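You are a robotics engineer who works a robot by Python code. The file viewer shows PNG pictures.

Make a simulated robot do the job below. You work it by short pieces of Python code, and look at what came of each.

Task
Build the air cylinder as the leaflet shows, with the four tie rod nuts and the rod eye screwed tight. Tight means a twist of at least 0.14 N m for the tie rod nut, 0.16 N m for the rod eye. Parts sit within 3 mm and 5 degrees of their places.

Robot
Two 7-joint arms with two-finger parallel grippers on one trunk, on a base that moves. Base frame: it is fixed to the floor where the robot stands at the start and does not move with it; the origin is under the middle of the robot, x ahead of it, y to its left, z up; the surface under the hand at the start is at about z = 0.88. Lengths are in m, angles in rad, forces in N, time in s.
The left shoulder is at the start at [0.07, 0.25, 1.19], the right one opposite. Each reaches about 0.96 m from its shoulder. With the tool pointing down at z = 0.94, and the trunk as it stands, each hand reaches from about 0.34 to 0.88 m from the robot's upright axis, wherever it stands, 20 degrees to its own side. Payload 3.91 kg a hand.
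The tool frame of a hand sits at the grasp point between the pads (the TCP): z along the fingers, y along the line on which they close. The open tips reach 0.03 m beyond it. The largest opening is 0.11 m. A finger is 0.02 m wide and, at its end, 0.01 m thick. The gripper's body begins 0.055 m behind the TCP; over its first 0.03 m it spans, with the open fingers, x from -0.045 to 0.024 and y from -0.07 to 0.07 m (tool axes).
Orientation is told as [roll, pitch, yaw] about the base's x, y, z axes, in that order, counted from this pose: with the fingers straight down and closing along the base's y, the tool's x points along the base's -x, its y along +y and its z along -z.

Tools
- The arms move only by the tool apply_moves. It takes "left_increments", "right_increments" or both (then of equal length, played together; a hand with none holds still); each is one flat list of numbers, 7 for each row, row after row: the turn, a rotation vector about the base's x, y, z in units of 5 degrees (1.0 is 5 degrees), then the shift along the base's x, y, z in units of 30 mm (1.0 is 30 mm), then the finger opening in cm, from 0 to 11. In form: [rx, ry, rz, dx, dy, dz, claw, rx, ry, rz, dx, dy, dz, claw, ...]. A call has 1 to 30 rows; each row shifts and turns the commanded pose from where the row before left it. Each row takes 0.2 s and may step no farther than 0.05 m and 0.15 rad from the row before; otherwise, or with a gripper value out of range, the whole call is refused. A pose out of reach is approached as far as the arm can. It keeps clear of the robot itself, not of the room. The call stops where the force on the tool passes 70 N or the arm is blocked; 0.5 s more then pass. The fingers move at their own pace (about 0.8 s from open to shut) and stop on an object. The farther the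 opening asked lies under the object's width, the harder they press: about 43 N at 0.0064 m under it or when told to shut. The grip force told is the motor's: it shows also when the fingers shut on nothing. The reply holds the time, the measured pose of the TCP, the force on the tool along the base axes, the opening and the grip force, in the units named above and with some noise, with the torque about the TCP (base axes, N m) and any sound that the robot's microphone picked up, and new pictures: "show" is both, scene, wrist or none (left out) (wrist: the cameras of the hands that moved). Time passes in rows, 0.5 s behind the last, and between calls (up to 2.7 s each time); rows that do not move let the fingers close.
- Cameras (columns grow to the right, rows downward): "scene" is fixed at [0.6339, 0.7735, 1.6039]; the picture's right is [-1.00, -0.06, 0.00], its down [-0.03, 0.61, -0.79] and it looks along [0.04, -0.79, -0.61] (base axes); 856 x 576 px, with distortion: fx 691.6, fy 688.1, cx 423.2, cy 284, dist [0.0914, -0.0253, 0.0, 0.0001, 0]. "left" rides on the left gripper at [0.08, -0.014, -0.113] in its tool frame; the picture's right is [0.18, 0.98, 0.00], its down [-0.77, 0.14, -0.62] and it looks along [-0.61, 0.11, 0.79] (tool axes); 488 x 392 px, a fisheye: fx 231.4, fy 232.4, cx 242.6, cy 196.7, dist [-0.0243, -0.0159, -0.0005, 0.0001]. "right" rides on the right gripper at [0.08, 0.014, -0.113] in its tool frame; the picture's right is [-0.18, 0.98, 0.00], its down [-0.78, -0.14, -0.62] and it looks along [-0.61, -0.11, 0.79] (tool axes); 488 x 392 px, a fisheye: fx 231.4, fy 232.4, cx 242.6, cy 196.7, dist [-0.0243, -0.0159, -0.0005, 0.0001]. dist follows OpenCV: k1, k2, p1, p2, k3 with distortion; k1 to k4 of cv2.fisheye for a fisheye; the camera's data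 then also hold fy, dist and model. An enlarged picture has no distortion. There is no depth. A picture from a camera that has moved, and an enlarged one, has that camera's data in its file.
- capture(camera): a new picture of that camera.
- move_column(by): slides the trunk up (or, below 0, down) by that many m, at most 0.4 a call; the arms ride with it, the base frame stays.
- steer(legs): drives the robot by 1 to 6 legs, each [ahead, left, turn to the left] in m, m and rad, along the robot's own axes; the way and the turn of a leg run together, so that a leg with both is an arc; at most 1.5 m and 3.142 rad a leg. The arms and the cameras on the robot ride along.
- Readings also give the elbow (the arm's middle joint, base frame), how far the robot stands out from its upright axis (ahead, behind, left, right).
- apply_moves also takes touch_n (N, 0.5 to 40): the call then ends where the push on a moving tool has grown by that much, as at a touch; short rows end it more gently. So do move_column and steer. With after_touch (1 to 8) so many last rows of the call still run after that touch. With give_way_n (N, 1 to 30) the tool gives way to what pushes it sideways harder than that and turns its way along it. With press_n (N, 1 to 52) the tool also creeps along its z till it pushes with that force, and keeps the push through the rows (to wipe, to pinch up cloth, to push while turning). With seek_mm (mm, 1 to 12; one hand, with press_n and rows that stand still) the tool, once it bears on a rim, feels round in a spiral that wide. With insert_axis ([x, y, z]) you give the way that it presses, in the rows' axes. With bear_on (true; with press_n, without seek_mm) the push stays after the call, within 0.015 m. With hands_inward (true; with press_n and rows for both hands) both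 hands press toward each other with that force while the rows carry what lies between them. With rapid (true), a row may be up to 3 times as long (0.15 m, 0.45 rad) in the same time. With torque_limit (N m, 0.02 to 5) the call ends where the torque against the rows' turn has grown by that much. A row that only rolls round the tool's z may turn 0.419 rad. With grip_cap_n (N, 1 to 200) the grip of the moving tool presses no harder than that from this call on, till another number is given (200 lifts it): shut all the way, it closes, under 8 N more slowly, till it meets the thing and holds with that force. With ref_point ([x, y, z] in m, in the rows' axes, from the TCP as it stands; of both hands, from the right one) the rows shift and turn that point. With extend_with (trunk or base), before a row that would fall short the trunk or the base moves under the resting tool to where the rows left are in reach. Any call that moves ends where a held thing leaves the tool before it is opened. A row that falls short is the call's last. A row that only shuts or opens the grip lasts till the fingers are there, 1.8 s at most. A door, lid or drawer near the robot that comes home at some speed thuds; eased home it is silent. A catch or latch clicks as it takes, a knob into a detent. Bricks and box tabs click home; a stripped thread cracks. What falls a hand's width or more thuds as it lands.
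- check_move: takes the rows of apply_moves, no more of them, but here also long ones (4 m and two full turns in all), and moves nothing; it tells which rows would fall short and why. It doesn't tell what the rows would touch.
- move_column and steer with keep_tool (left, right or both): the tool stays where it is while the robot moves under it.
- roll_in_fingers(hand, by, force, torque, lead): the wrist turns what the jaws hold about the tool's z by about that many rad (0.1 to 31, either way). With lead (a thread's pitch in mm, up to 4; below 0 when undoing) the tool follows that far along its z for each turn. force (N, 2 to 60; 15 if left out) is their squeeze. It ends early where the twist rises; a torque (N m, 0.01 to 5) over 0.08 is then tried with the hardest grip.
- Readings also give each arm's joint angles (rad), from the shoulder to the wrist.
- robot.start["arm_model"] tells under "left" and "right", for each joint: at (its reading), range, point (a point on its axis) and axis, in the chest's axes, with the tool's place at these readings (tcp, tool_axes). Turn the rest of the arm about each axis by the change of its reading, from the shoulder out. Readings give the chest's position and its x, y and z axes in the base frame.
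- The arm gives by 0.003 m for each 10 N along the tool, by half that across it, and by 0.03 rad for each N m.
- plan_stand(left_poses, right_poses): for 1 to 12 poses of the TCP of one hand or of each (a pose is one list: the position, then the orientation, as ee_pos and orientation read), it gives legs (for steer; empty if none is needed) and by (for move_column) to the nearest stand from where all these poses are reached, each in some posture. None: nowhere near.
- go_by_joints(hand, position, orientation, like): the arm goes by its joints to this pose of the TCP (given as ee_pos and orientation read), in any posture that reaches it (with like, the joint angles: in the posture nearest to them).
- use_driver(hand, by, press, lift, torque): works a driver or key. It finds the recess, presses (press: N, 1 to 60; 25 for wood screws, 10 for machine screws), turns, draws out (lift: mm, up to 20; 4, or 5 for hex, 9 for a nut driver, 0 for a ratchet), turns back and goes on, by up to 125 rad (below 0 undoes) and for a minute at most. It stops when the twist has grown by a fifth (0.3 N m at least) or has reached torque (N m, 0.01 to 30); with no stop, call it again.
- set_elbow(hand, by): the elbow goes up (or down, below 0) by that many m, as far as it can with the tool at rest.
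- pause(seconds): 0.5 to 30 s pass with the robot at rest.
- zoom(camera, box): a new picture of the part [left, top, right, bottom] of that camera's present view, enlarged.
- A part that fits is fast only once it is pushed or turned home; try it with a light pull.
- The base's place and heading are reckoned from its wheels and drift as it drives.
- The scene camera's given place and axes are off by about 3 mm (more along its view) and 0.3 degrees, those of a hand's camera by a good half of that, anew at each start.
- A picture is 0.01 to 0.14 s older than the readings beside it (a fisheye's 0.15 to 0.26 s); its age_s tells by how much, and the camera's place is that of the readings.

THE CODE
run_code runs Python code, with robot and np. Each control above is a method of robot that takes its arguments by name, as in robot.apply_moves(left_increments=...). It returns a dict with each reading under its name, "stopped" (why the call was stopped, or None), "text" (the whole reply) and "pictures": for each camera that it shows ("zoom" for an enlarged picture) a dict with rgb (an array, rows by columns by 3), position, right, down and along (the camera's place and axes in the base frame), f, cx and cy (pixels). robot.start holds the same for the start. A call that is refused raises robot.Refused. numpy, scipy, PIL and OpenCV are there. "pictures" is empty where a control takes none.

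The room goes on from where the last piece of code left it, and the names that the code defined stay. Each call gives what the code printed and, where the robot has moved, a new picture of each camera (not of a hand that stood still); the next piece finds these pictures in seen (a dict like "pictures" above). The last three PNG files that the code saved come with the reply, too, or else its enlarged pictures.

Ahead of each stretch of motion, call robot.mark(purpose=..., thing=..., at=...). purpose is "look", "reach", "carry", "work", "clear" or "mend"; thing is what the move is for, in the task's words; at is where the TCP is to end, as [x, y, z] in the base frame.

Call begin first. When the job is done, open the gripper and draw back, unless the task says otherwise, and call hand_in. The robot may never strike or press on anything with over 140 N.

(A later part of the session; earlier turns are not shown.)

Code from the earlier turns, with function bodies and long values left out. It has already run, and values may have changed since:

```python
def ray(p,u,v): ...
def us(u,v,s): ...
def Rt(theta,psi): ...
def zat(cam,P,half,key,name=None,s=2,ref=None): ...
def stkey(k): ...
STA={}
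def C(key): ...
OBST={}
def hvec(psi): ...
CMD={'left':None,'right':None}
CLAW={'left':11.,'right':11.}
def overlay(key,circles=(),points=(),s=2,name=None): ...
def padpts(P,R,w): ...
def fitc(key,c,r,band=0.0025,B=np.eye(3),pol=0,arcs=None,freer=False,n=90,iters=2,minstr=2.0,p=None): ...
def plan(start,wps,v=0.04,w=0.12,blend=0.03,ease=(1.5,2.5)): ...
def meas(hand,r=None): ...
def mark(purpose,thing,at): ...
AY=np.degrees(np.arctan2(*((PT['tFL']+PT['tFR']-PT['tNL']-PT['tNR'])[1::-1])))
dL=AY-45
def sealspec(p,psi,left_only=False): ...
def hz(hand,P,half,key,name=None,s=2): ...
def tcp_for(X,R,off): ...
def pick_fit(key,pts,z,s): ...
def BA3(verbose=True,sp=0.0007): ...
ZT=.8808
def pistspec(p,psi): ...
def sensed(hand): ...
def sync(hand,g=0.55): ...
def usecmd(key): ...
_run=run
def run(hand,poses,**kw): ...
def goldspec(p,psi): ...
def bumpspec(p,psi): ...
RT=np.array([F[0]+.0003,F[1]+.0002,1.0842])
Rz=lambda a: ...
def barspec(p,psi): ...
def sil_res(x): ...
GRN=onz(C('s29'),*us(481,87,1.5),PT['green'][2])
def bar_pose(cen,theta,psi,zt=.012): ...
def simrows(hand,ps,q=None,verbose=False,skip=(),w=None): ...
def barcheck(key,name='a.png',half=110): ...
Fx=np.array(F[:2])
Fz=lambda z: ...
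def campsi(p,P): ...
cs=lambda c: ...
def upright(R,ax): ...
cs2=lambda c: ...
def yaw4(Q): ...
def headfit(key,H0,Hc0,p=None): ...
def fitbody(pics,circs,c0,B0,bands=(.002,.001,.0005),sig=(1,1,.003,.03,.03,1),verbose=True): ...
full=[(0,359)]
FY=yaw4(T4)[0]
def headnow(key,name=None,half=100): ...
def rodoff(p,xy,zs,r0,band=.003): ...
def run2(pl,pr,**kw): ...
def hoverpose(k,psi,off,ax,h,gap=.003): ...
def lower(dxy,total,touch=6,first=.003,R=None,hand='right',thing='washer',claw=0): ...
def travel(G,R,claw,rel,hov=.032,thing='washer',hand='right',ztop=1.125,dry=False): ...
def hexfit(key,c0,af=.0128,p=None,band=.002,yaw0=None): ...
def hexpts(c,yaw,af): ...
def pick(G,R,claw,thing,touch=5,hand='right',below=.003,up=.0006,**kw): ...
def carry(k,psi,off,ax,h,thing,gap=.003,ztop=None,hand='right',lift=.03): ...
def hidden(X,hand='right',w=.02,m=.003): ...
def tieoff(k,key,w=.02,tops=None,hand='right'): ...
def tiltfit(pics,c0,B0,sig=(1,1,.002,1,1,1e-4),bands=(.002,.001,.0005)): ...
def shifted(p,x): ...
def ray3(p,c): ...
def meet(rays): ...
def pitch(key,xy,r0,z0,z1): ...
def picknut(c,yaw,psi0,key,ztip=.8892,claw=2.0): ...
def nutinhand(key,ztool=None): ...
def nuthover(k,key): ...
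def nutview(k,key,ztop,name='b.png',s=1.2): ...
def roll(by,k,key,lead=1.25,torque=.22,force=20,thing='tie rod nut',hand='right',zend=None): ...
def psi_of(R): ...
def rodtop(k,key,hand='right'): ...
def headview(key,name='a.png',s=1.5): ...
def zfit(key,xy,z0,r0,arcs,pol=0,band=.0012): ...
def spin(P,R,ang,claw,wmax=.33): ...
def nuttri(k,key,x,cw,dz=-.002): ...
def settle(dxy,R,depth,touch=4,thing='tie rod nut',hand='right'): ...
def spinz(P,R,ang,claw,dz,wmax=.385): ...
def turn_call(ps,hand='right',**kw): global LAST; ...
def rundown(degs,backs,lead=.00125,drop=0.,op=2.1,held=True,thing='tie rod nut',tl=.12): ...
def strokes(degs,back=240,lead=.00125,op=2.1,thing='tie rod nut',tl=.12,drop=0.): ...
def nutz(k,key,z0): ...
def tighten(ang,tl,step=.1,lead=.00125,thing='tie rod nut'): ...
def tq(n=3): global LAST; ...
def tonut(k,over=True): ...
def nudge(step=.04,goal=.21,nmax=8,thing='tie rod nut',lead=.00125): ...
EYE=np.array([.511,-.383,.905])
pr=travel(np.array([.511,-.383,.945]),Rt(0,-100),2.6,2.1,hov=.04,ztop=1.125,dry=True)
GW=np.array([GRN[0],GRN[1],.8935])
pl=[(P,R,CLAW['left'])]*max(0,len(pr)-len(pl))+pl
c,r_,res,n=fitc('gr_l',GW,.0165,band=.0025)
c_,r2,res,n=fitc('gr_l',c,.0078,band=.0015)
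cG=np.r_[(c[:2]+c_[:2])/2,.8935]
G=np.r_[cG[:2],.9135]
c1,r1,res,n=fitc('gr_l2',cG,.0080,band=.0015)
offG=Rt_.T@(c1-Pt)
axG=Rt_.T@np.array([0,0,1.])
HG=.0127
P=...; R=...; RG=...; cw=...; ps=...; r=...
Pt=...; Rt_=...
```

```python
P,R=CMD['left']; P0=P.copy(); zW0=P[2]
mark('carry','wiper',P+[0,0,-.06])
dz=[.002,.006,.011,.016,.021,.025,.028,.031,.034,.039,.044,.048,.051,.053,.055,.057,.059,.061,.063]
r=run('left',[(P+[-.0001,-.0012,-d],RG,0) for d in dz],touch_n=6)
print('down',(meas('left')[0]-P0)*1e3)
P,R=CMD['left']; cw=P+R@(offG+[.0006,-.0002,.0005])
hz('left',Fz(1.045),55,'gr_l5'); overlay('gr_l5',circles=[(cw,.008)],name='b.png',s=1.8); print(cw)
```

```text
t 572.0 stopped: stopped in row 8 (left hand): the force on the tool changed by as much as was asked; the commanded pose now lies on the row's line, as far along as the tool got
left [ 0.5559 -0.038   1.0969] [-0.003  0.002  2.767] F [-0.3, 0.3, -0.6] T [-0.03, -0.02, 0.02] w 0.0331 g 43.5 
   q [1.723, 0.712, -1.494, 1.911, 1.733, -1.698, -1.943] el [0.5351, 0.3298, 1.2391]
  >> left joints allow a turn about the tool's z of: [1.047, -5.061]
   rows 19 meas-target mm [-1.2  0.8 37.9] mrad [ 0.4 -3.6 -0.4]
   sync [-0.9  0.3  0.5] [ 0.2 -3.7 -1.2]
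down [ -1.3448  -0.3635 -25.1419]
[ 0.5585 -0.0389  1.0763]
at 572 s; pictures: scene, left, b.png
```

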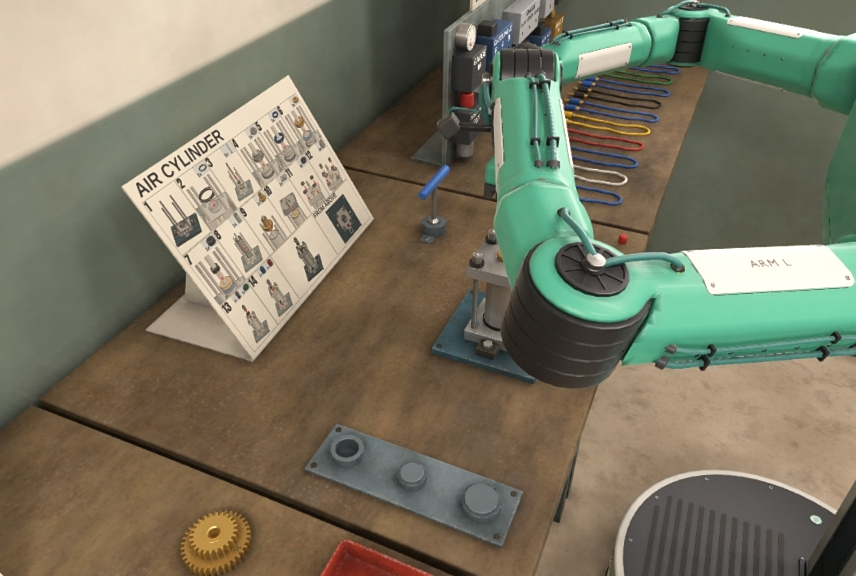

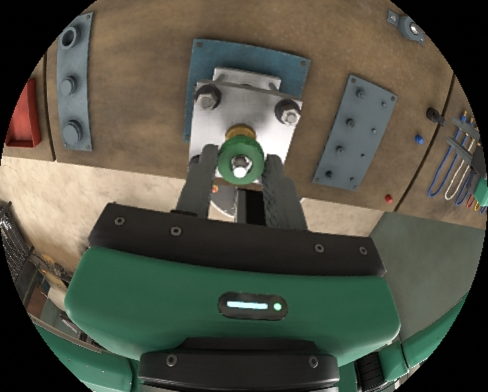

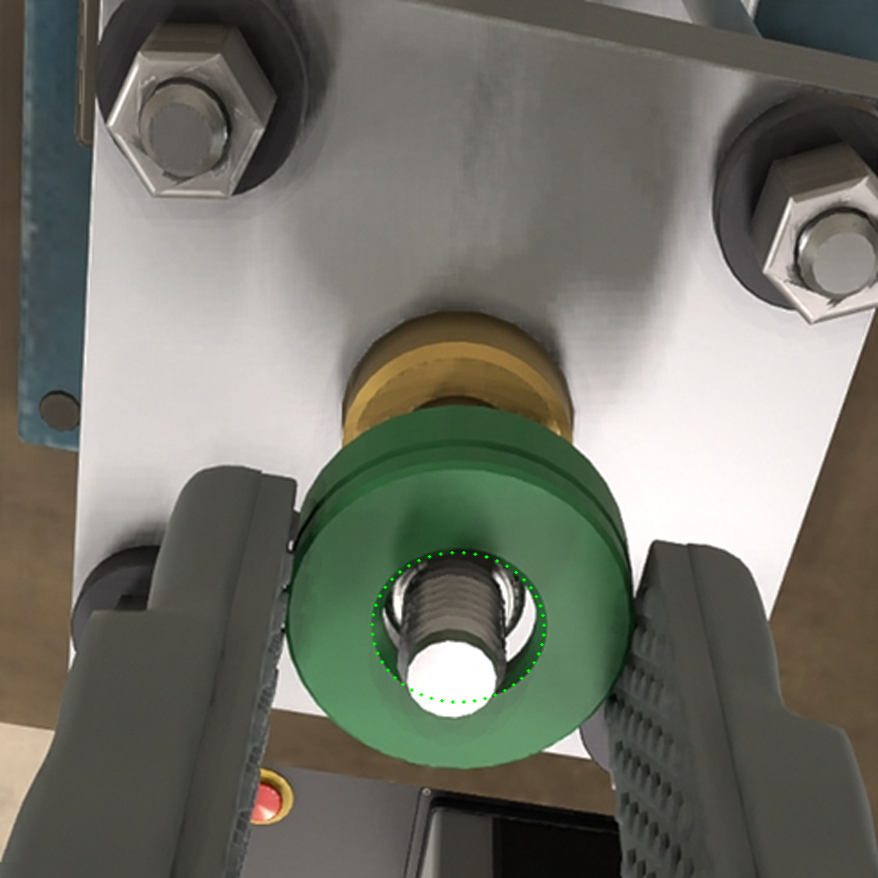

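```python
hz('left',Fz(1.078),22,'gr_l6')
cr,r_,res,n=fitc('gr_l6',RT,.00395,band=.002); print('rod top',(cr-RT)*1e3,r_,res)
p=C('gr_l6')
for zt in (1.0763,1.0745,1.073):
    a1=fitc('gr_l5',np.r_[cw[:2],zt],.016,band=.0015,arcs=[(FY-70,FY+70),(FY+130,FY+230)]); print(zt,'wiper-rod',np.round((a1[0]-cr)[:2]*1e3,2),round(a1[1]*1e3,2))
a2=fitc('gr_l6',np.r_[cw[:2],1.0745],.008,band=.0015,arcs=[(FY+50,FY+130),(FY+230,FY+310),(FY-40,FY+40)]); print(np.round((a2[0]-cr)[:2]*1e3,2),a2[1])
overlay('gr_l6',circles=[(cr,r_),(np.r_[cr[:2],1.069],.006),(np.r_[cr[:2],1.068],.007),(a2[0],a2[1])],name='a.png',s=1.7)
```

```text
rod top [-0.8824 -0.3545  0.    ] 0.003900084877763349 0.050000000000000155
1.0763 wiper-rod [ 0.46 -0.71] 15.9
1.0745 wiper-rod [-0.58 -0.49] 16.1
1.073 wiper-rod [-1.44 -0.29] 16.28
[-0.17 -1.31] 0.0075970360089911565
at 572 s; pictures: a.png
```

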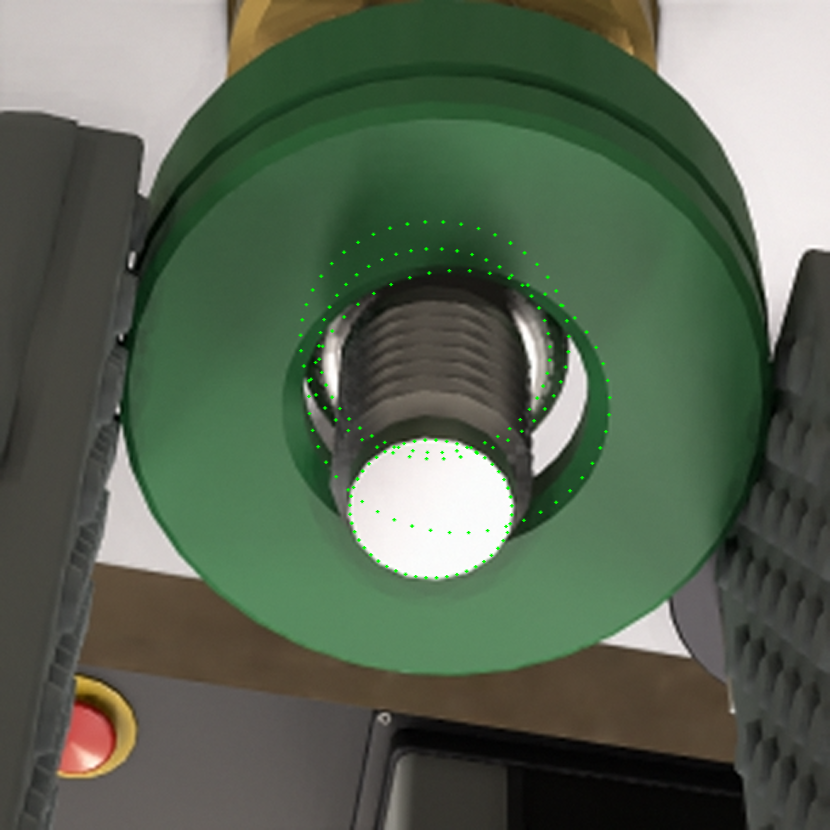

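```python
P,R=CMD['left']; P0=P.copy()
mark('carry','wiper',P+[0,0,-.035])
dz=[-.0005,.001,.003,.005,.008,.012,.017,.021,.024,.026,.028,.030,.032,.034,.036,.038]
r=run('left',[(P+[.0001,.0007,-d],RG,0) for d in dz],touch_n=7)
print('down',(meas('left')[0]-P0)*1e3)
P,R=CMD['left']; cw=P+R@(offG+[.0006,-.0002,.0005])
hz('left',Fz(1.045),55,'gr_l7'); overlay('gr_l7',circles=[(cw,.008)],name='b.png',s=1.8); print(cw)
```

```text
t 573.5 stopped: stopped in row 5 (left hand): the force on the tool changed by as much as was asked; the commanded pose now lies on the row's line, as far along as the tool got
left [ 0.5558 -0.0378  1.097 ] [-0.001  0.004  2.767] F [1.0, -0.1, 0.5] T [-0.02, -0.02, -0.01] w 0.0331 g 43.3 
   q [1.721, 0.714, -1.491, 1.913, 1.731, -1.698, -1.943] el [0.5295, 0.3302, 1.239]
  >> left joints allow a turn about the tool's z of: [1.047, -5.061]
   rows 16 meas-target mm [-0.9  0.2 37.8] mrad [-2.2 -4.7 -0.4]
   sync [-0.5 -0.6  0. ] [-1.6 -4.6 -0.4]
down [-0.8418  0.8816 -0.1729]
[ 0.5584 -0.0385  1.0761]
at 573 s; pictures: scene, b.png
```

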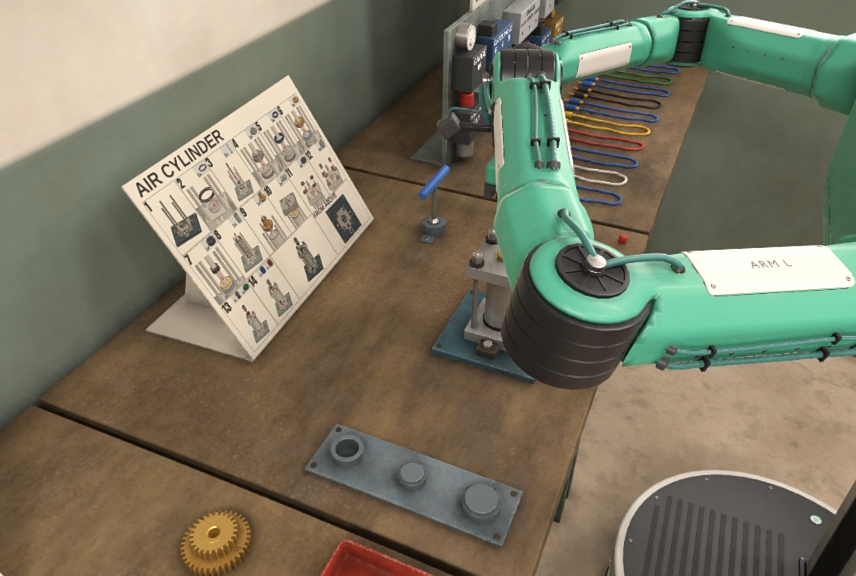

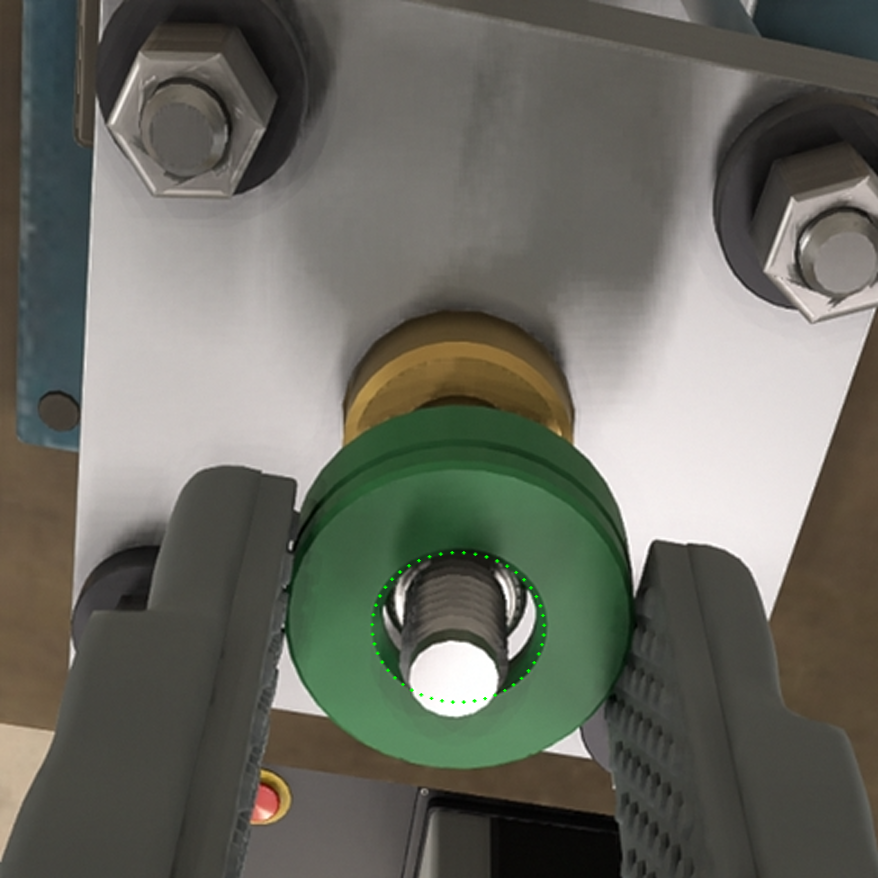

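```python
P,R=CMD['left']; P0=P.copy()
mark('work','wiper',P+[0,0,-.035])
r=run('left',[(P+[0,0,0],R,0)]*3,press_n=10,seek_mm=2.5)
print('down',(meas('left')[0]-P0)*1e3)
P,R=CMD['left']; cw=P+R@(offG+[.0006,-.0002,.0005])
hz('left',Fz(1.045),55,'gr_l8'); overlay('gr_l8',circles=[(cw,.008)],name='b.png',s=1.8); print(cw)
```

```text
t 577.9 stopped: stopped in row 3 (left hand): it sank and bears again, or is held from two sides; the commanded pose is now the measured one
left [ 0.5578 -0.039   1.0664] [0.005 0.008 2.765] F [-0.9, 1.2, -0.6] T [0.09, -0.04, 0.04] w 0.0331 g 42.4 
   q [1.669, 0.721, -1.506, 1.929, 1.676, -1.66, -1.943] el [0.5335, 0.3305, 1.2234]
  >> left joints allow a turn about the tool's z of: [1.047, -4.887] | the left tool went since the first touch: [0.0013, 0.0003, -0.0301] | heard: snap
   rows 3 meas-target mm [  1.3  -0.7 -30.6] mrad [-8.3 -3.7 -2.2]
   sync [ 0.8 -0.3  0.3] [ 1.5 -0.6  0.5]
down [  1.3416  -0.7124 -30.6249]
[ 0.5602 -0.0395  1.0457]
at 578 s; pictures: scene, left, b.png
```

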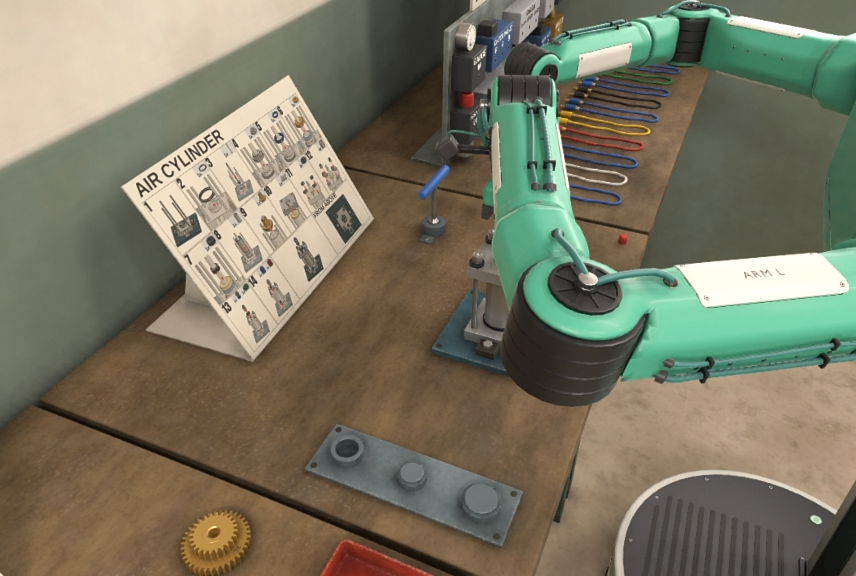

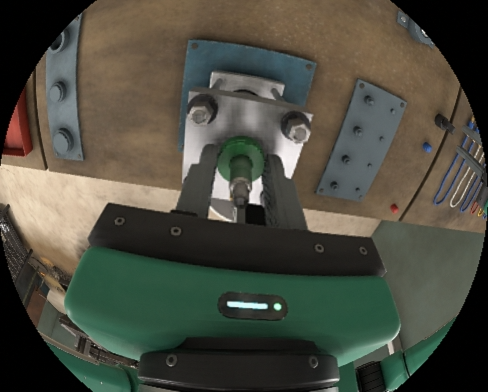

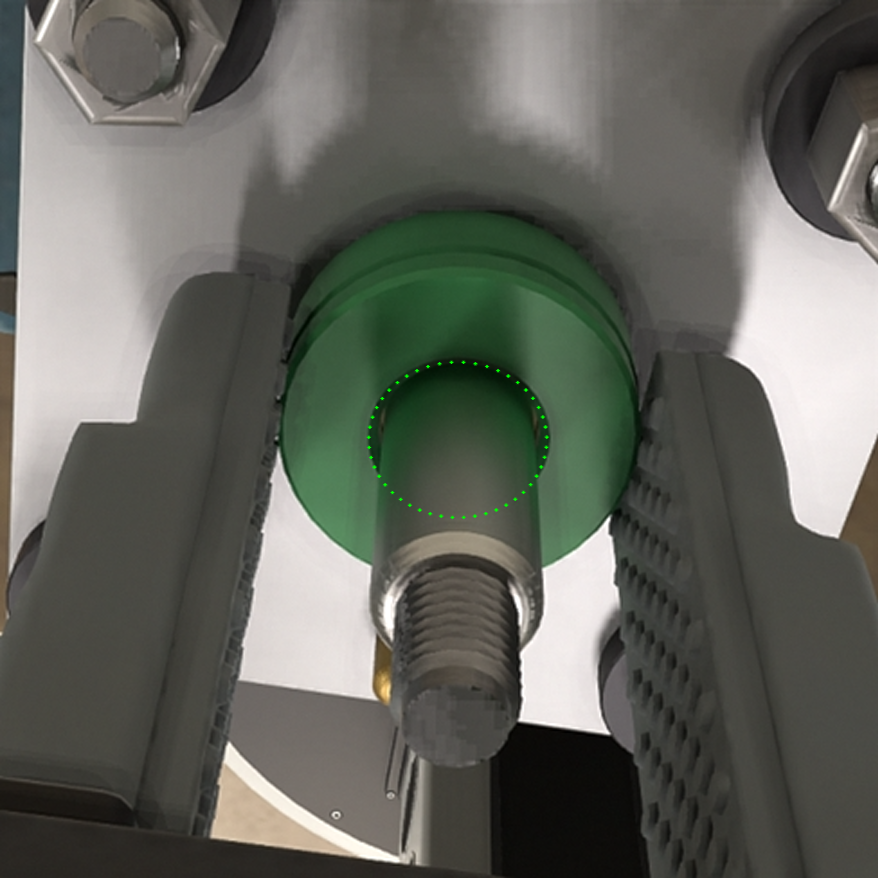

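```python
P,R=CMD['left']; mark('work','wiper',P+[0,0,.0015])
r=_run('left',[(P+[0,0,.0008],R,0),(P+[0,0,.0016],R,0),(P+[0,0,.0016],R,0),(P+[0,0,.0016],R,0)])
print(r.get('left_mean force'))
```

```text
t 578.8 stopped: None
left [ 0.5579 -0.039   1.0664] [0.002 0.005 2.765] F [-3.2, 0.7, -2.6] T [0.0, 0.0, 0.02] w 0.0331 g 42.7 
   q [1.669, 0.721, -1.506, 1.927, 1.677, -1.662, -1.944] el [0.5344, 0.3336, 1.2177]
  >> left joints allow a turn about the tool's z of: [1.047, -4.887]
   rows 4 meas-target mm [-0.3  0.2 -1.8] mrad [ 3.1  2.  -0.3]
[-3.47, 1.39, -2.8]
at 579 s; pictures: scene
```

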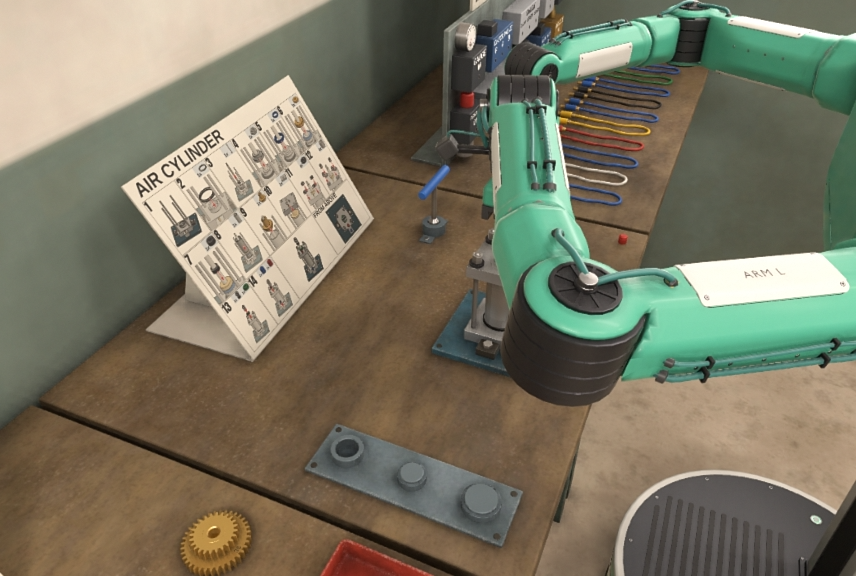

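```python
OBST['wiper']=(Fx[0],Fx[1],.0168,1.045); OBST.pop('bushN',None)
PL=FY-90; hvL=np.r_[hvec(PL)[:2],0]
P,R=CMD['left']
LP=(Fz(1.075)-hvL*.13,Rt(80,PL))
wl=[(P+[0,0,.062],R,4.2,.025),(Fz(1.13)-hvL*.07,Rt(25,-45),3.5,.035),(*LP,3.0,.03)]
pl=[(P-[0,0,.0016],R,4.2)]+plan((P,R,4.2),wl,blend=.025,ease=(1.5,2.5)); q=simrows('left',pl,verbose=True)
q=simrows('left',plan(pl[-1],[(Fz(1.0585)-hvL*.02,Rt(88,PL),3.0,.02)]),q)
# rod eye
pS,pR=C('ey_s'),C('ey_r')
cb,r_,res,n=fitc('ey_s',np.r_[EYE[:2],ZT],.0115,band=.003,arcs=[(10,160)]); print('base',cb,r_,res,n)
print('shank top z',zfit('ey_s',cb,.899,.0112,[(20,150)],band=.002))
```

```text
0 [ 1.66  0.72 -1.51  1.91  1.67 -1.66 -1.95] [0.53 0.33 1.22] arm 116 rod (2.9, 'tips', 'wiper') e 0.0001
1 [ 1.68  0.71 -1.5   1.91  1.69 -1.67 -1.96] [0.53 0.33 1.23] arm 125 rod (3.2, 'tips', 'wiper') e 0.0001
2 [ 1.71  0.71 -1.48  1.89  1.72 -1.7  -1.96] [0.53 0.33 1.24] arm 146 rod (12.7, 'tips', 'rod') e 0.0000
3 [ 1.74  0.73 -1.46  1.9   1.73 -1.72 -2.  ] [0.53 0.34 1.25] arm 170 rod (13.4, 'tips', 'rod') e 0.0000
4 [ 1.74  0.78 -1.44  1.96  1.68 -1.68 -2.09] [0.52 0.36 1.24] arm 180 rod (15.3, 'tips', 'rod') e 0.0000
5 [ 1.73  0.85 -1.42  2.01  1.62 -1.62 -2.18] [0.51 0.38 1.24] arm 183 rod (15.8, 'tips', 'rod') e 0.0000
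6 [ 1.72  0.92 -1.41  2.06  1.57 -1.56 -2.29] [0.5  0.41 1.23] arm 186 rod (20.7, 'tips', 'rod') e 0.0000
7 [ 1.69  0.99 -1.39  2.1   1.53 -1.47 -2.39] [0.49 0.43 1.22] arm 189 rod (28.2, 'tips', 'rod') e 0.0000
8 [ 1.65  1.06 -1.36  2.13  1.53 -1.37 -2.51] [0.47 0.45 1.21] arm 192 rod (34.0, 'tips', 'rod') e 0.0000
9 [ 1.61  1.12 -1.34  2.14  1.55 -1.26 -2.64] [0.46 0.47 1.2 ] arm 196 rod (38.3, 'tips', 'rod') e 0.0000
10 [ 1.56  1.18 -1.33  2.14  1.59 -1.15 -2.78] [0.44 0.49 1.19] arm 200 rod (41.6, 'tips', 'rod') e 0.0000
11 [ 1.52  1.23 -1.31  2.13  1.67 -1.04 -2.94] [0.43 0.5  1.19] arm 203 tNL (44.8, 'tips', 'rod') e 0.0000
12 [ 0.75  1.05 -0.41  2.14  1.54 -1.31 -3.  ] [0.41 0.51 1.11] arm 203 tNL (45.3, 'tips', 'tNL') e 0.0281
13 [ 0.65  1.29 -0.46  2.16  1.66 -1.01 -3.  ] [0.39 0.49 1.02] arm 167 rt1 (45.2, 'tips', 'tNL') e 0.0835
14 [ 0.32  1.17 -0.11  2.15  1.63 -1.09 -3.  ] [0.36 0.47 0.96] arm 148 rt1 (45.9, 'tips', 'tNL') e 0.1456
15 [ 0.21  1.12 -0.03  2.14  1.65 -1.09 -3.  ] [0.34 0.46 0.94] arm 141 rt1 (47.3, 'tips', 'tNL') e 0.1894
16 [ 0.15  1.07  0.01  2.13  1.68 -1.09 -3.  ] [0.32 0.45 0.92] arm 129 sealped (49.5, 'tips', 'tNL') e 0.2246
17 [ 0.38  0.5   0.22  2.17  1.45 -1.71 -3.  ] [0.34 0.44 0.92] arm 112 sealped (50.7, 'tips', 'headon') e 0.2091
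18 [ 0.28  0.45  0.19  2.07  1.69 -1.71 -3.  ] [0.33 0.23 0.83] arm 60 sealped (51.6, 'tips', 'headon') e 0.2540
19 [ 0.64  0.23  0.41  2.11  1.82 -2.01 -3.  ] [0.42 0.22 0.89] arm 41 sealped (53.1, 'tips', 'headon') e 0.1927
20 [ 0.64  0.2   0.45  2.1   1.88 -2.01 -3.  ] [0.42 0.2  0.89] arm 38 sealped (54.3, 'tips', 'headon') e 0.2035
21 [ 0.64  0.19  0.46  2.09  1.9  -2.01 -3.  ] [0.42 0.2  0.89] arm 37 sealped (54.8, 'tips', 'headon') e 0.2069
rows 22 max err 0.2540 max step 0.90 min|j6| 1.01 arm (37, 'sealped', 21) hand ((2.9, 'tips', 'wiper'), 0) end [ 0.64  0.19  0.46  2.09  1.9  -2.01 -3.  ] [0.42 0.2  0.89]
rows 8 max err 0.2091 max step 0.04 min|j6| 2.01 arm (39, 'sealped', 0) hand ((-1.7, 'fing', 'tFL'), 7) end [ 0.61 -0.02  0.38  2.18  1.72 -2.01 -3.  ] [0.38 0.12 0.87]
base [ 0.5119 -0.383   0.8808] 0.01219709008704021 0.07157618443954504 37
shank top z (np.float64(0.9004), np.float64(12.4), 0.026, 32)
at 579 s; pictures: none, as the robot has not moved
```

```python
PL=dL+8; hvL=np.r_[hvec(PL)[:2],0]
LP=(Fz(1.085)-hvL*.125,Rt(68,PL))
wl=[(P+[0,0,.062],R,4.2,.025),(Fz(1.13)-hvL*.06,Rt(22,-35),3.5,.035),(*LP,3.0,.03)]
pl=[(P-[0,0,.0016],R,4.2)]+plan((P,R,4.2),wl,blend=.025,ease=(1.5,2.5)); q=simrows('left',pl[2:])
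q=simrows('left',plan(pl[-1],[(Fz(1.0585)-Rt(75,PL)[:,2]*.021,Rt(75,PL),3.0,.02)]),q,verbose=True)
# rod eye model
def eyecirc(c,yaw,t=.0125,Rr=.0145,zc=.0335,ax=np.eye(3)):
    n=ax@np.r_[hvec(yaw)[:2],0]; up=ax[:,2]; B=np.stack([np.cross(up,n),up,n],1); cc=c+up*zc
    return [(c,.0122,ax),(c+up*.0198,.0118,ax),(cc+n*t/2,Rr,B),(cc-n*t/2,Rr,B),(cc+n*t/2,.0055,B),(cc-n*t/2,.0055,B)]
cb=np.array([.5119,-.3832,ZT])
overlay('ey_s',circles=eyecirc(cb,152),name='a.png',s=1.3); overlay('ey_r',circles=eyecirc(cb,152),name='b.png',s=1.6)
```

```text
rows 14 max err 0.0245 max step 0.21 min|j6| 0.39 arm (146, 'rod', 0) hand ((12.7, 'tips', 'rod'), 0) end [ 1.01  1.56 -1.15  2.51  0.79 -0.39 -2.41] [0.32 0.57 1.19]
0 [ 0.95  1.54 -1.1   2.51  0.74 -0.41 -2.37] [0.32 0.57 1.18] arm 210 tNL (45.8, 'tips', 'tNL') e 0.0217
1 [ 0.9   1.48 -1.06  2.51  0.62 -0.46 -2.28] [0.34 0.56 1.16] arm 194 tNL (29.9, 'tips', 'tNL') e 0.0142
2 [ 0.87  1.41 -1.04  2.51  0.52 -0.52 -2.21] [0.36 0.55 1.15] arm 177 tNL (13.5, 'tips', 'tNL') e 0.0051
3 [ 0.86  1.35 -1.04  2.5   0.46 -0.56 -2.18] [0.37 0.54 1.13] arm 159 tNL (5.0, 'tips', 'tNL') e 0.0000
4 [ 0.86  1.28 -1.04  2.47  0.42 -0.57 -2.17] [0.39 0.53 1.11] arm 141 tNL (6.7, 'tips', 'tNL') e 0.0000
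5 [ 0.85  1.23 -1.04  2.43  0.38 -0.58 -2.17] [0.4  0.51 1.1 ] arm 124 tNL (3.4, 'tips', 'wiper') e 0.0000
6 [ 0.85  1.19 -1.04  2.41  0.36 -0.59 -2.17] [0.4  0.51 1.09] arm 113 tNL (1.6, 'tips', 'wiper') e 0.0002
7 [ 0.85  1.18 -1.04  2.4   0.35 -0.59 -2.17] [0.41 0.5  1.09] arm 110 tNL (1.0, 'tips', 'wiper') e 0.0000
rows 8 max err 0.0217 max step 0.12 min|j6| 0.41 arm (110, 'tNL', 7) hand ((1.0, 'tips', 'wiper'), 7) end [ 0.85  1.18 -1.04  2.4   0.35 -0.59 -2.17] [0.41 0.5  1.09]
at 579 s; pictures: a.png, b.png
```

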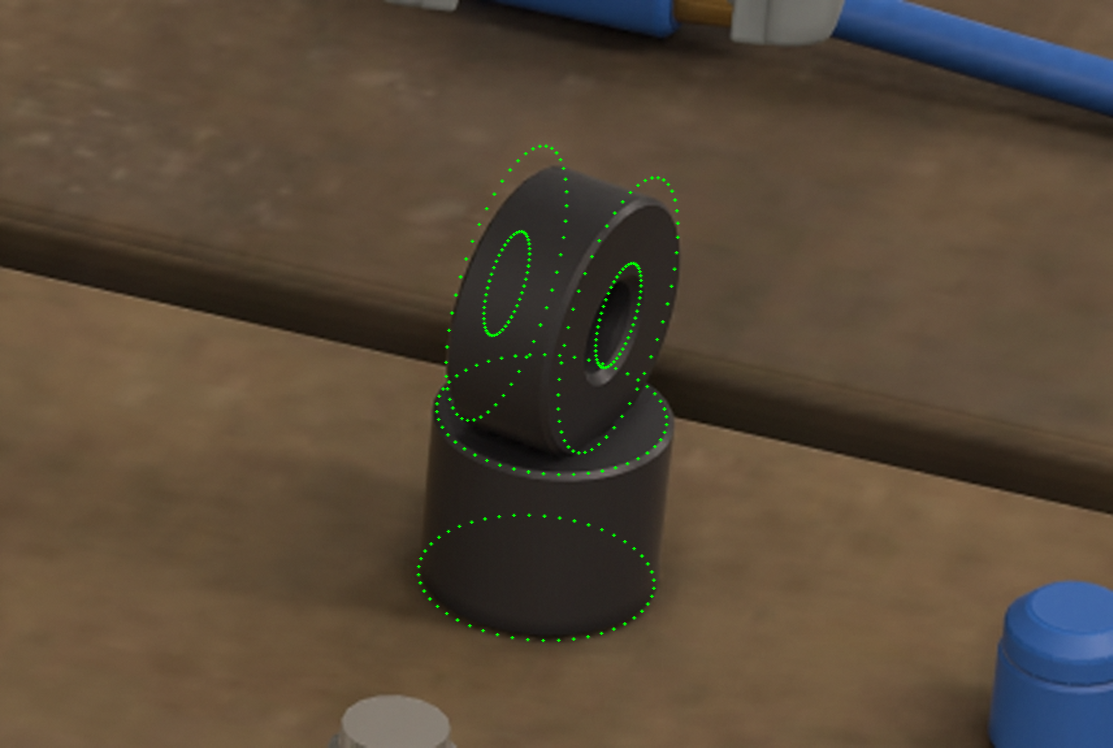

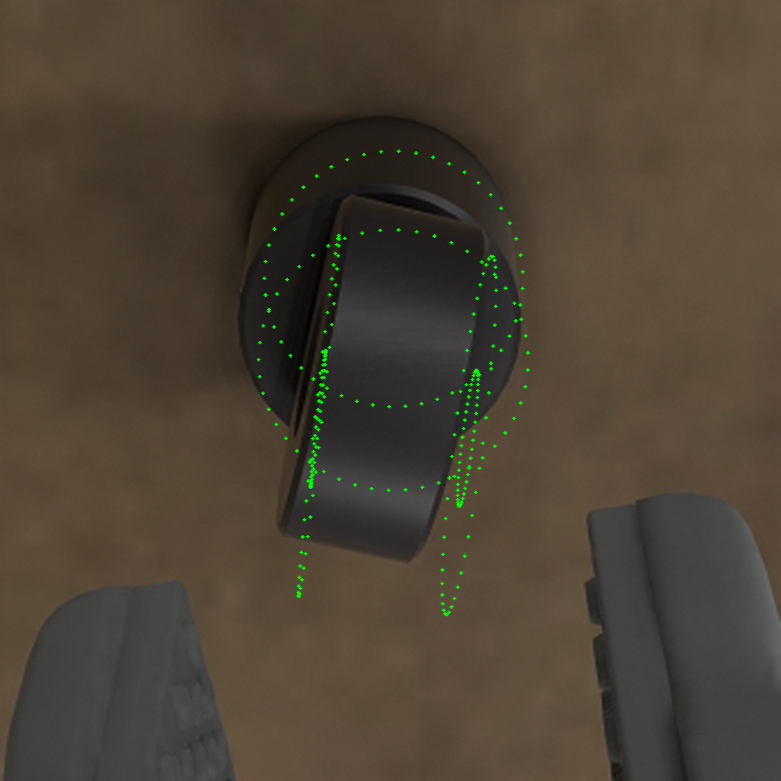

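```python
LP=(np.array([.69,.10,1.0]),Rt(55,-50))
wl=[(P+[0,0,.064],R,4.2,.025),(np.array([.64,.04,1.125]),Rt(25,-33),3.5,.035),(*LP,3.0,.03)]
pl=[(P-[0,0,.0016],R,4.2)]+plan((P,R,4.2),wl,blend=.025,ease=(1.5,2.5)); q=simrows('left',pl[2:])
ce,r_,res,n=fitc('ey_r',np.array([.5128,-.3865,.9004]),.0122,band=.002,arcs=[(-100-115,-100-45),(-100+35,-100+115),(-100-20,-100+25)]); print(ce,r_,res,n)
# direction of the ring's rim from its two ends in the hand picture
p=C('ey_r')
def at_z(p,u,v,z,s): o,d=ray(p,*us(u,v,s)); return o+d*(z-o[2])/d[2]
for (a_,b_,z) in [((352,196),(484,228),.906),((280,531),(414,561),.92)]:
    A,B=at_z(p,*a_,z,1.6),at_z(p,*b_,z,1.6); print('edge dir',np.degrees(np.arctan2(*(B-A)[1::-1])),np.linalg.norm(B-A))
ceb=np.r_[ce[:2],ZT]
overlay('ey_r',circles=eyecirc(ceb,147,t=.0118,Rr=.014,zc=.032),name='b.png',s=1.6)
overlay('ey_s',circles=eyecirc(cb+[-.0003,-.0008,0],147,t=.0118,Rr=.014,zc=.032),name='a.png',s=1.3)
```

```text
rows 13 max err 0.0002 max step 0.19 min|j6| 0.50 arm (144, 'rod', 0) hand ((12.7, 'tips', 'rod'), 0) end [ 1.32  1.33 -1.51  2.02  1.11 -0.5  -2.75] [0.39 0.53 1.16]
[ 0.5119 -0.3867  0.9004] 0.012265109060137714 0.04999999999999987 48
edge dir 146.2624499431595 0.011099297853415895
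edge dir 145.98115156984795 0.011410485825996953
at 579 s; pictures: b.png, a.png
```

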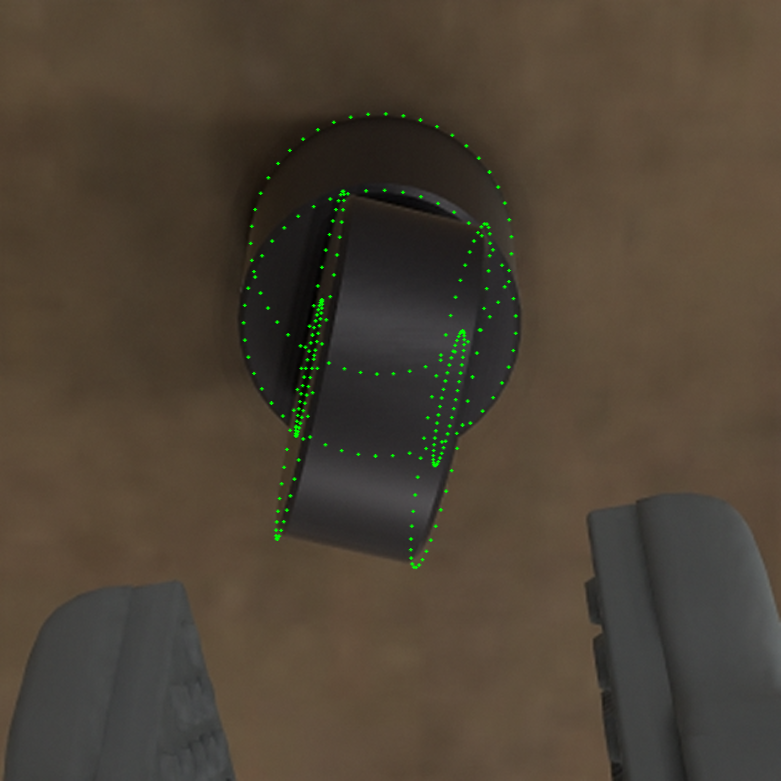

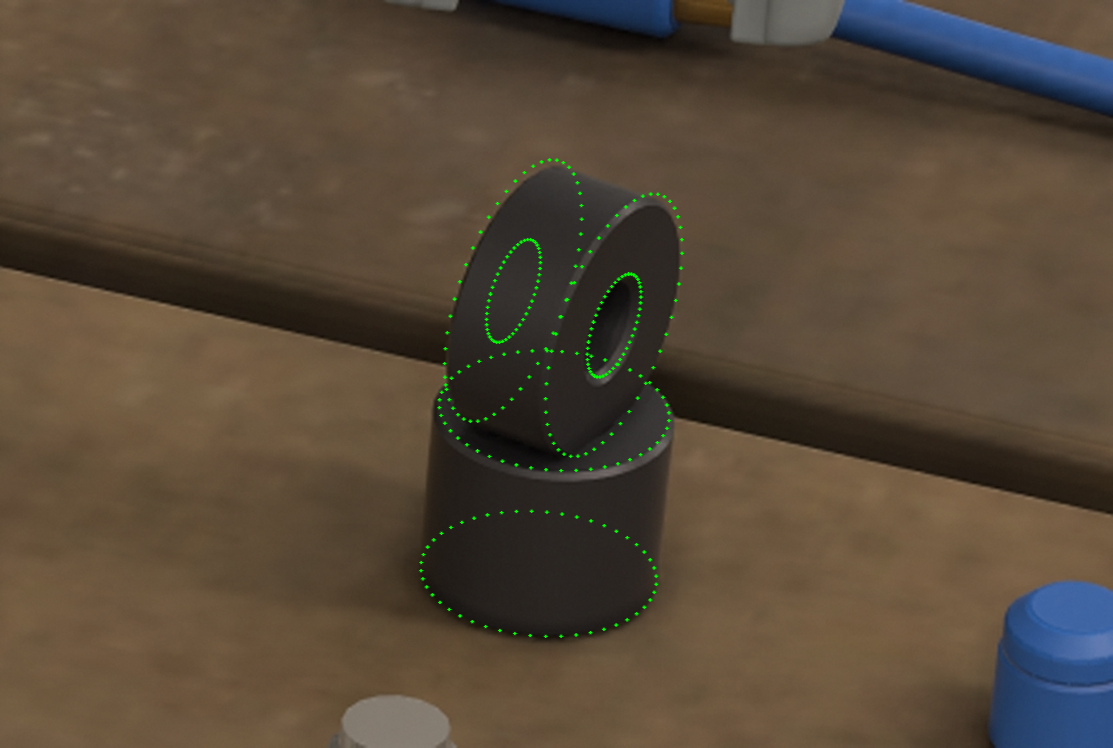

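```python
OBST.pop('eye',None)
P,R=CMD['right']; RE=Rt(0,-123.8); G=np.array([.5118,-.3858,.9338])
pr=plan((P,R,2.6),[(G+[0,0,.028],RE,2.2,.01),(G,RE,2.2,.008)],ease=(1.5,2.5),w=.1); pr=[(P,R,2.6)]*max(0,len(pl)-len(pr))+pr
mark('reach','rod eye',G)
r=run2(pl,pr)
hz('right',EYE+[0,0,.005],42,'ey_r2')
ce,r_,res,n=fitc('ey_r2',np.r_[ce[:2],.9001],.0122,band=.003,arcs=[(-124-60,-124-35),(-124+35,-124+60),(-124-15,-124+15)]); P,R=CMD['right']; print(ce,r_,res,n,'in hand',R.T@(ce-P)*1e3)
EM=dict(t=.0117,Rr=.0137,zc=.0315)
overlay('ey_r2',circles=eyecirc(np.r_[ce[:2],ZT],146.2,**EM),name='b.png',s=1.6)
zat('scene',Fz(1.045),26,'gr_s9'); overlay('gr_s9',circles=[(Fz(1.0287),.0166),(Fz(1.0414),.016),(RT,.004),(Fz(1.068),.007)],name='a.png',s=1.4)
```

```text
t 582.4 stopped: None
left [0.6913 0.1024 0.9997] [0.    0.958 2.277] F [-0.3, 0.1, -0.4] T [0.0, 0.01, -0.05] w 0.0304 g 0.0 
   q [1.332, 1.34, -1.517, 2.037, 1.101, -0.508, -2.73] el [0.3925, 0.5308, 1.1641]
right [ 0.5114 -0.3844  0.9323] [ 0.003 -0.002  0.984] F [-0.2, -0.3, 0.2] T [0.03, -0.04, 0.0] w 0.0224 g 0.0 
   q [1.396, 0.663, -1.491, 1.663, 1.431, -1.552, -0.349] el [0.2008, -0.5888, 1.133]
  >> left joints allow a turn about the tool's z of: [0.349, -5.934] | right joints allow a turn about the tool's z of: [3.316, -2.618]
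   sync left [1.  1.4 0.3] [1.  1.5 7.2]
   sync right [-0.2  1.5 -1.4] [3.7 1.8 4. ]
[ 0.5109 -0.3881  0.9001] 0.012174655063010012 0.09999999999999978 19 in hand [ 3.1338 -1.1429 32.9291]
at 582 s; pictures: scene, right, left, b.png, a.png
```

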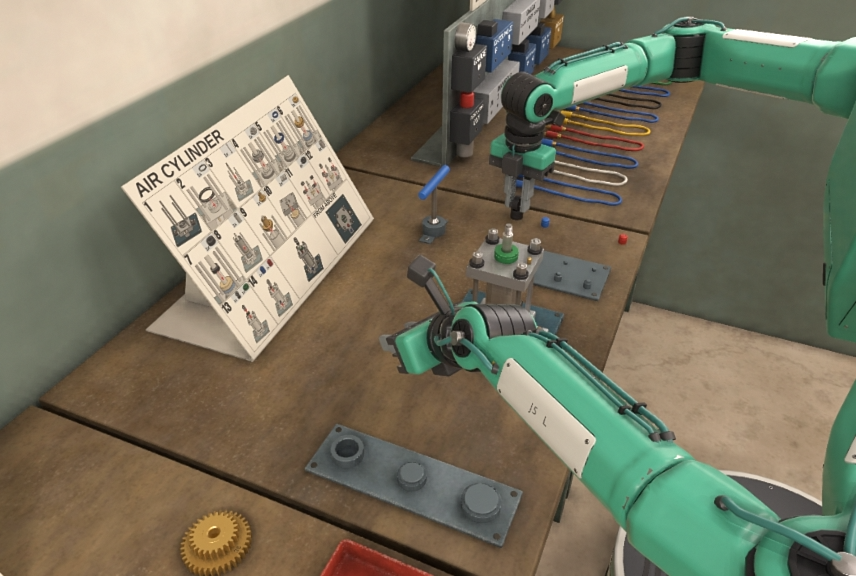

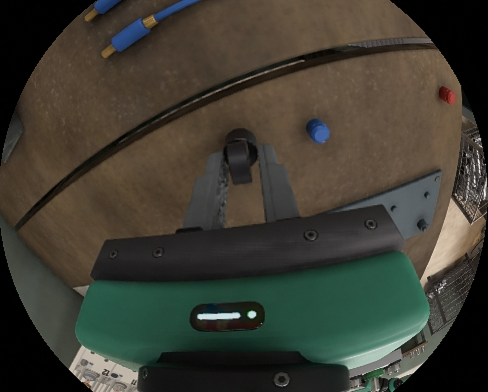

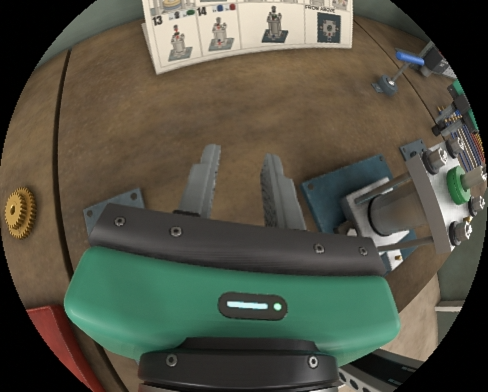

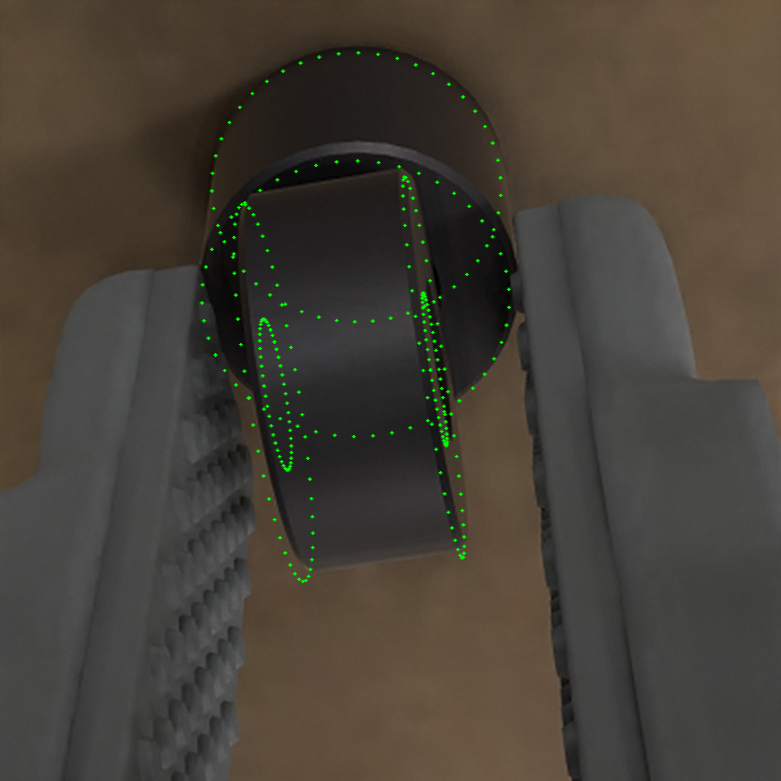

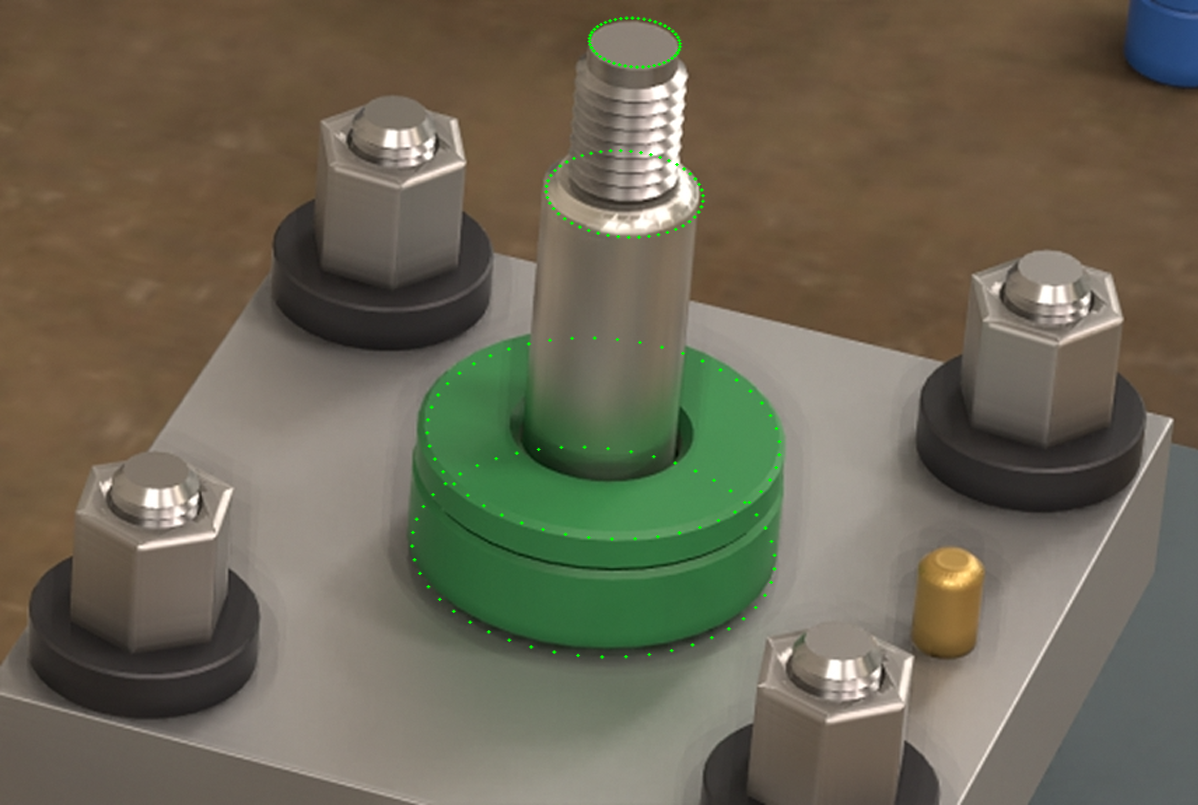

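```python
zat('scene',EYE+[0,0,.005],20,'ey_s2'); P,R=CMD['right']
cbs=np.array([.5116,-.3838,ZT])
overlay('ey_s2',circles=eyecirc(cbs,146.2,**EM)[:2],points=padpts(P,R,.0224),name='a.png',s=1.4)
for z in (.897,.9001,.903):
    ce,r_,res,n=fitc('ey_r2',np.r_[ce[:2],z],.0122,band=.003,arcs=[(-124-85,-124+85)]); print(z,ce,round(r_*1e3,2),res,n,'in hand',np.round(R.T@(ce-P)*1e3,2))
```

```text
0.897 [ 0.5113 -0.3873  0.897 ] 12.59 0.029974586715736863 42 in hand [ 2.17 -1.09 36.03]
0.9001 [ 0.5101 -0.3885  0.9001] 12.25 0.02042300975012275 42 in hand [ 3.89 -0.73 32.93]
0.903 [ 0.51   -0.3886  0.903 ] 12.52 0.10000000000000171 42 in hand [ 3.97 -0.67 30.03]
at 582 s; pictures: a.png
```

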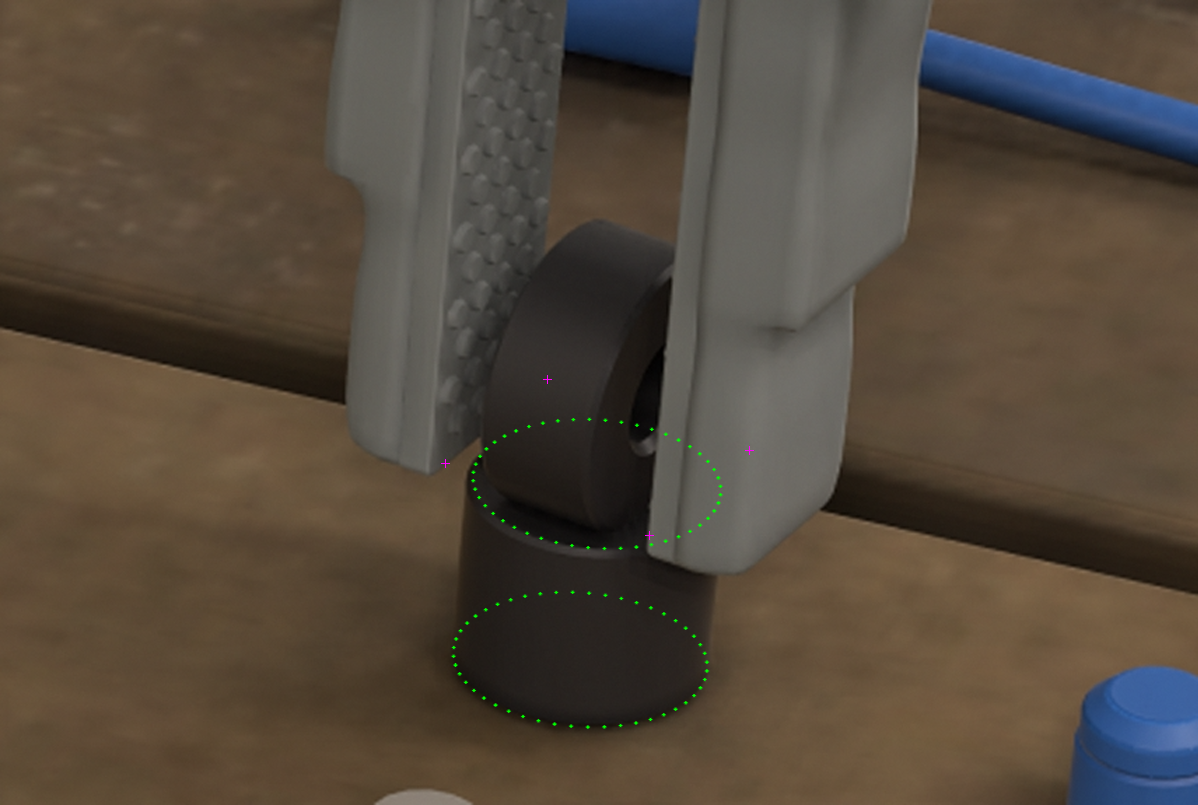

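```python
P,R=CMD['right']; G=P+[-.001,-.0031,.0005]
mark('reach','rod eye',G)
r=run('right',[((P+G)/2,RE,2.2),(G,RE,2.2),(G,RE,0),(G,RE,0)])
hz('right',EYE+[0,0,.005],42,'ey_r3'); P,R=STA[stkey('ey_r3')]['tool']
ce,r_,res,n=fitc('ey_r3',np.r_[P[:2],.9001],.01225,band=.0025,arcs=[(-124-60,-124+60)]); print(ce,round(r_*1e3,2),res,n,'in hand',np.round(R.T@(ce-P)*1e3,2))
overlay('ey_r3',circles=eyecirc(np.r_[ce[:2],ZT],146.2,**EM),name='b.png',s=1.6)
zat('scene',EYE+[0,0,.005],20,'ey_s3'); overlay('ey_s3',circles=eyecirc(cbs,146.2,**EM)[:2],points=padpts(P,R,r['right_grip_width']),name='a.png',s=1.2)
```

```text
t 583.9 stopped: None
right [ 0.5105 -0.3878  0.9342] [0.    0.006 0.976] F [0.2, -0.5, 0.3] T [-0.01, 0.02, 0.0] w 0.0118 g 43.0 
   q [1.4, 0.667, -1.503, 1.665, 1.428, -1.548, -0.34] el [0.1975, -0.5887, 1.1386]
  >> right joints allow a turn about the tool's z of: [3.316, -2.618]
   rows 4 meas-target mm [-0.2  0.3  0.7] mrad [-5.   3.3 -4.9]
   sync [0.1 0.4 0.3] [-5.6  3.5 -5.1]
[ 0.5103 -0.3882  0.9001] 11.34 0.0499999999999998 30 in hand [ 0.41  0.19 33.58]
at 584 s; pictures: scene, right, b.png, a.png
```

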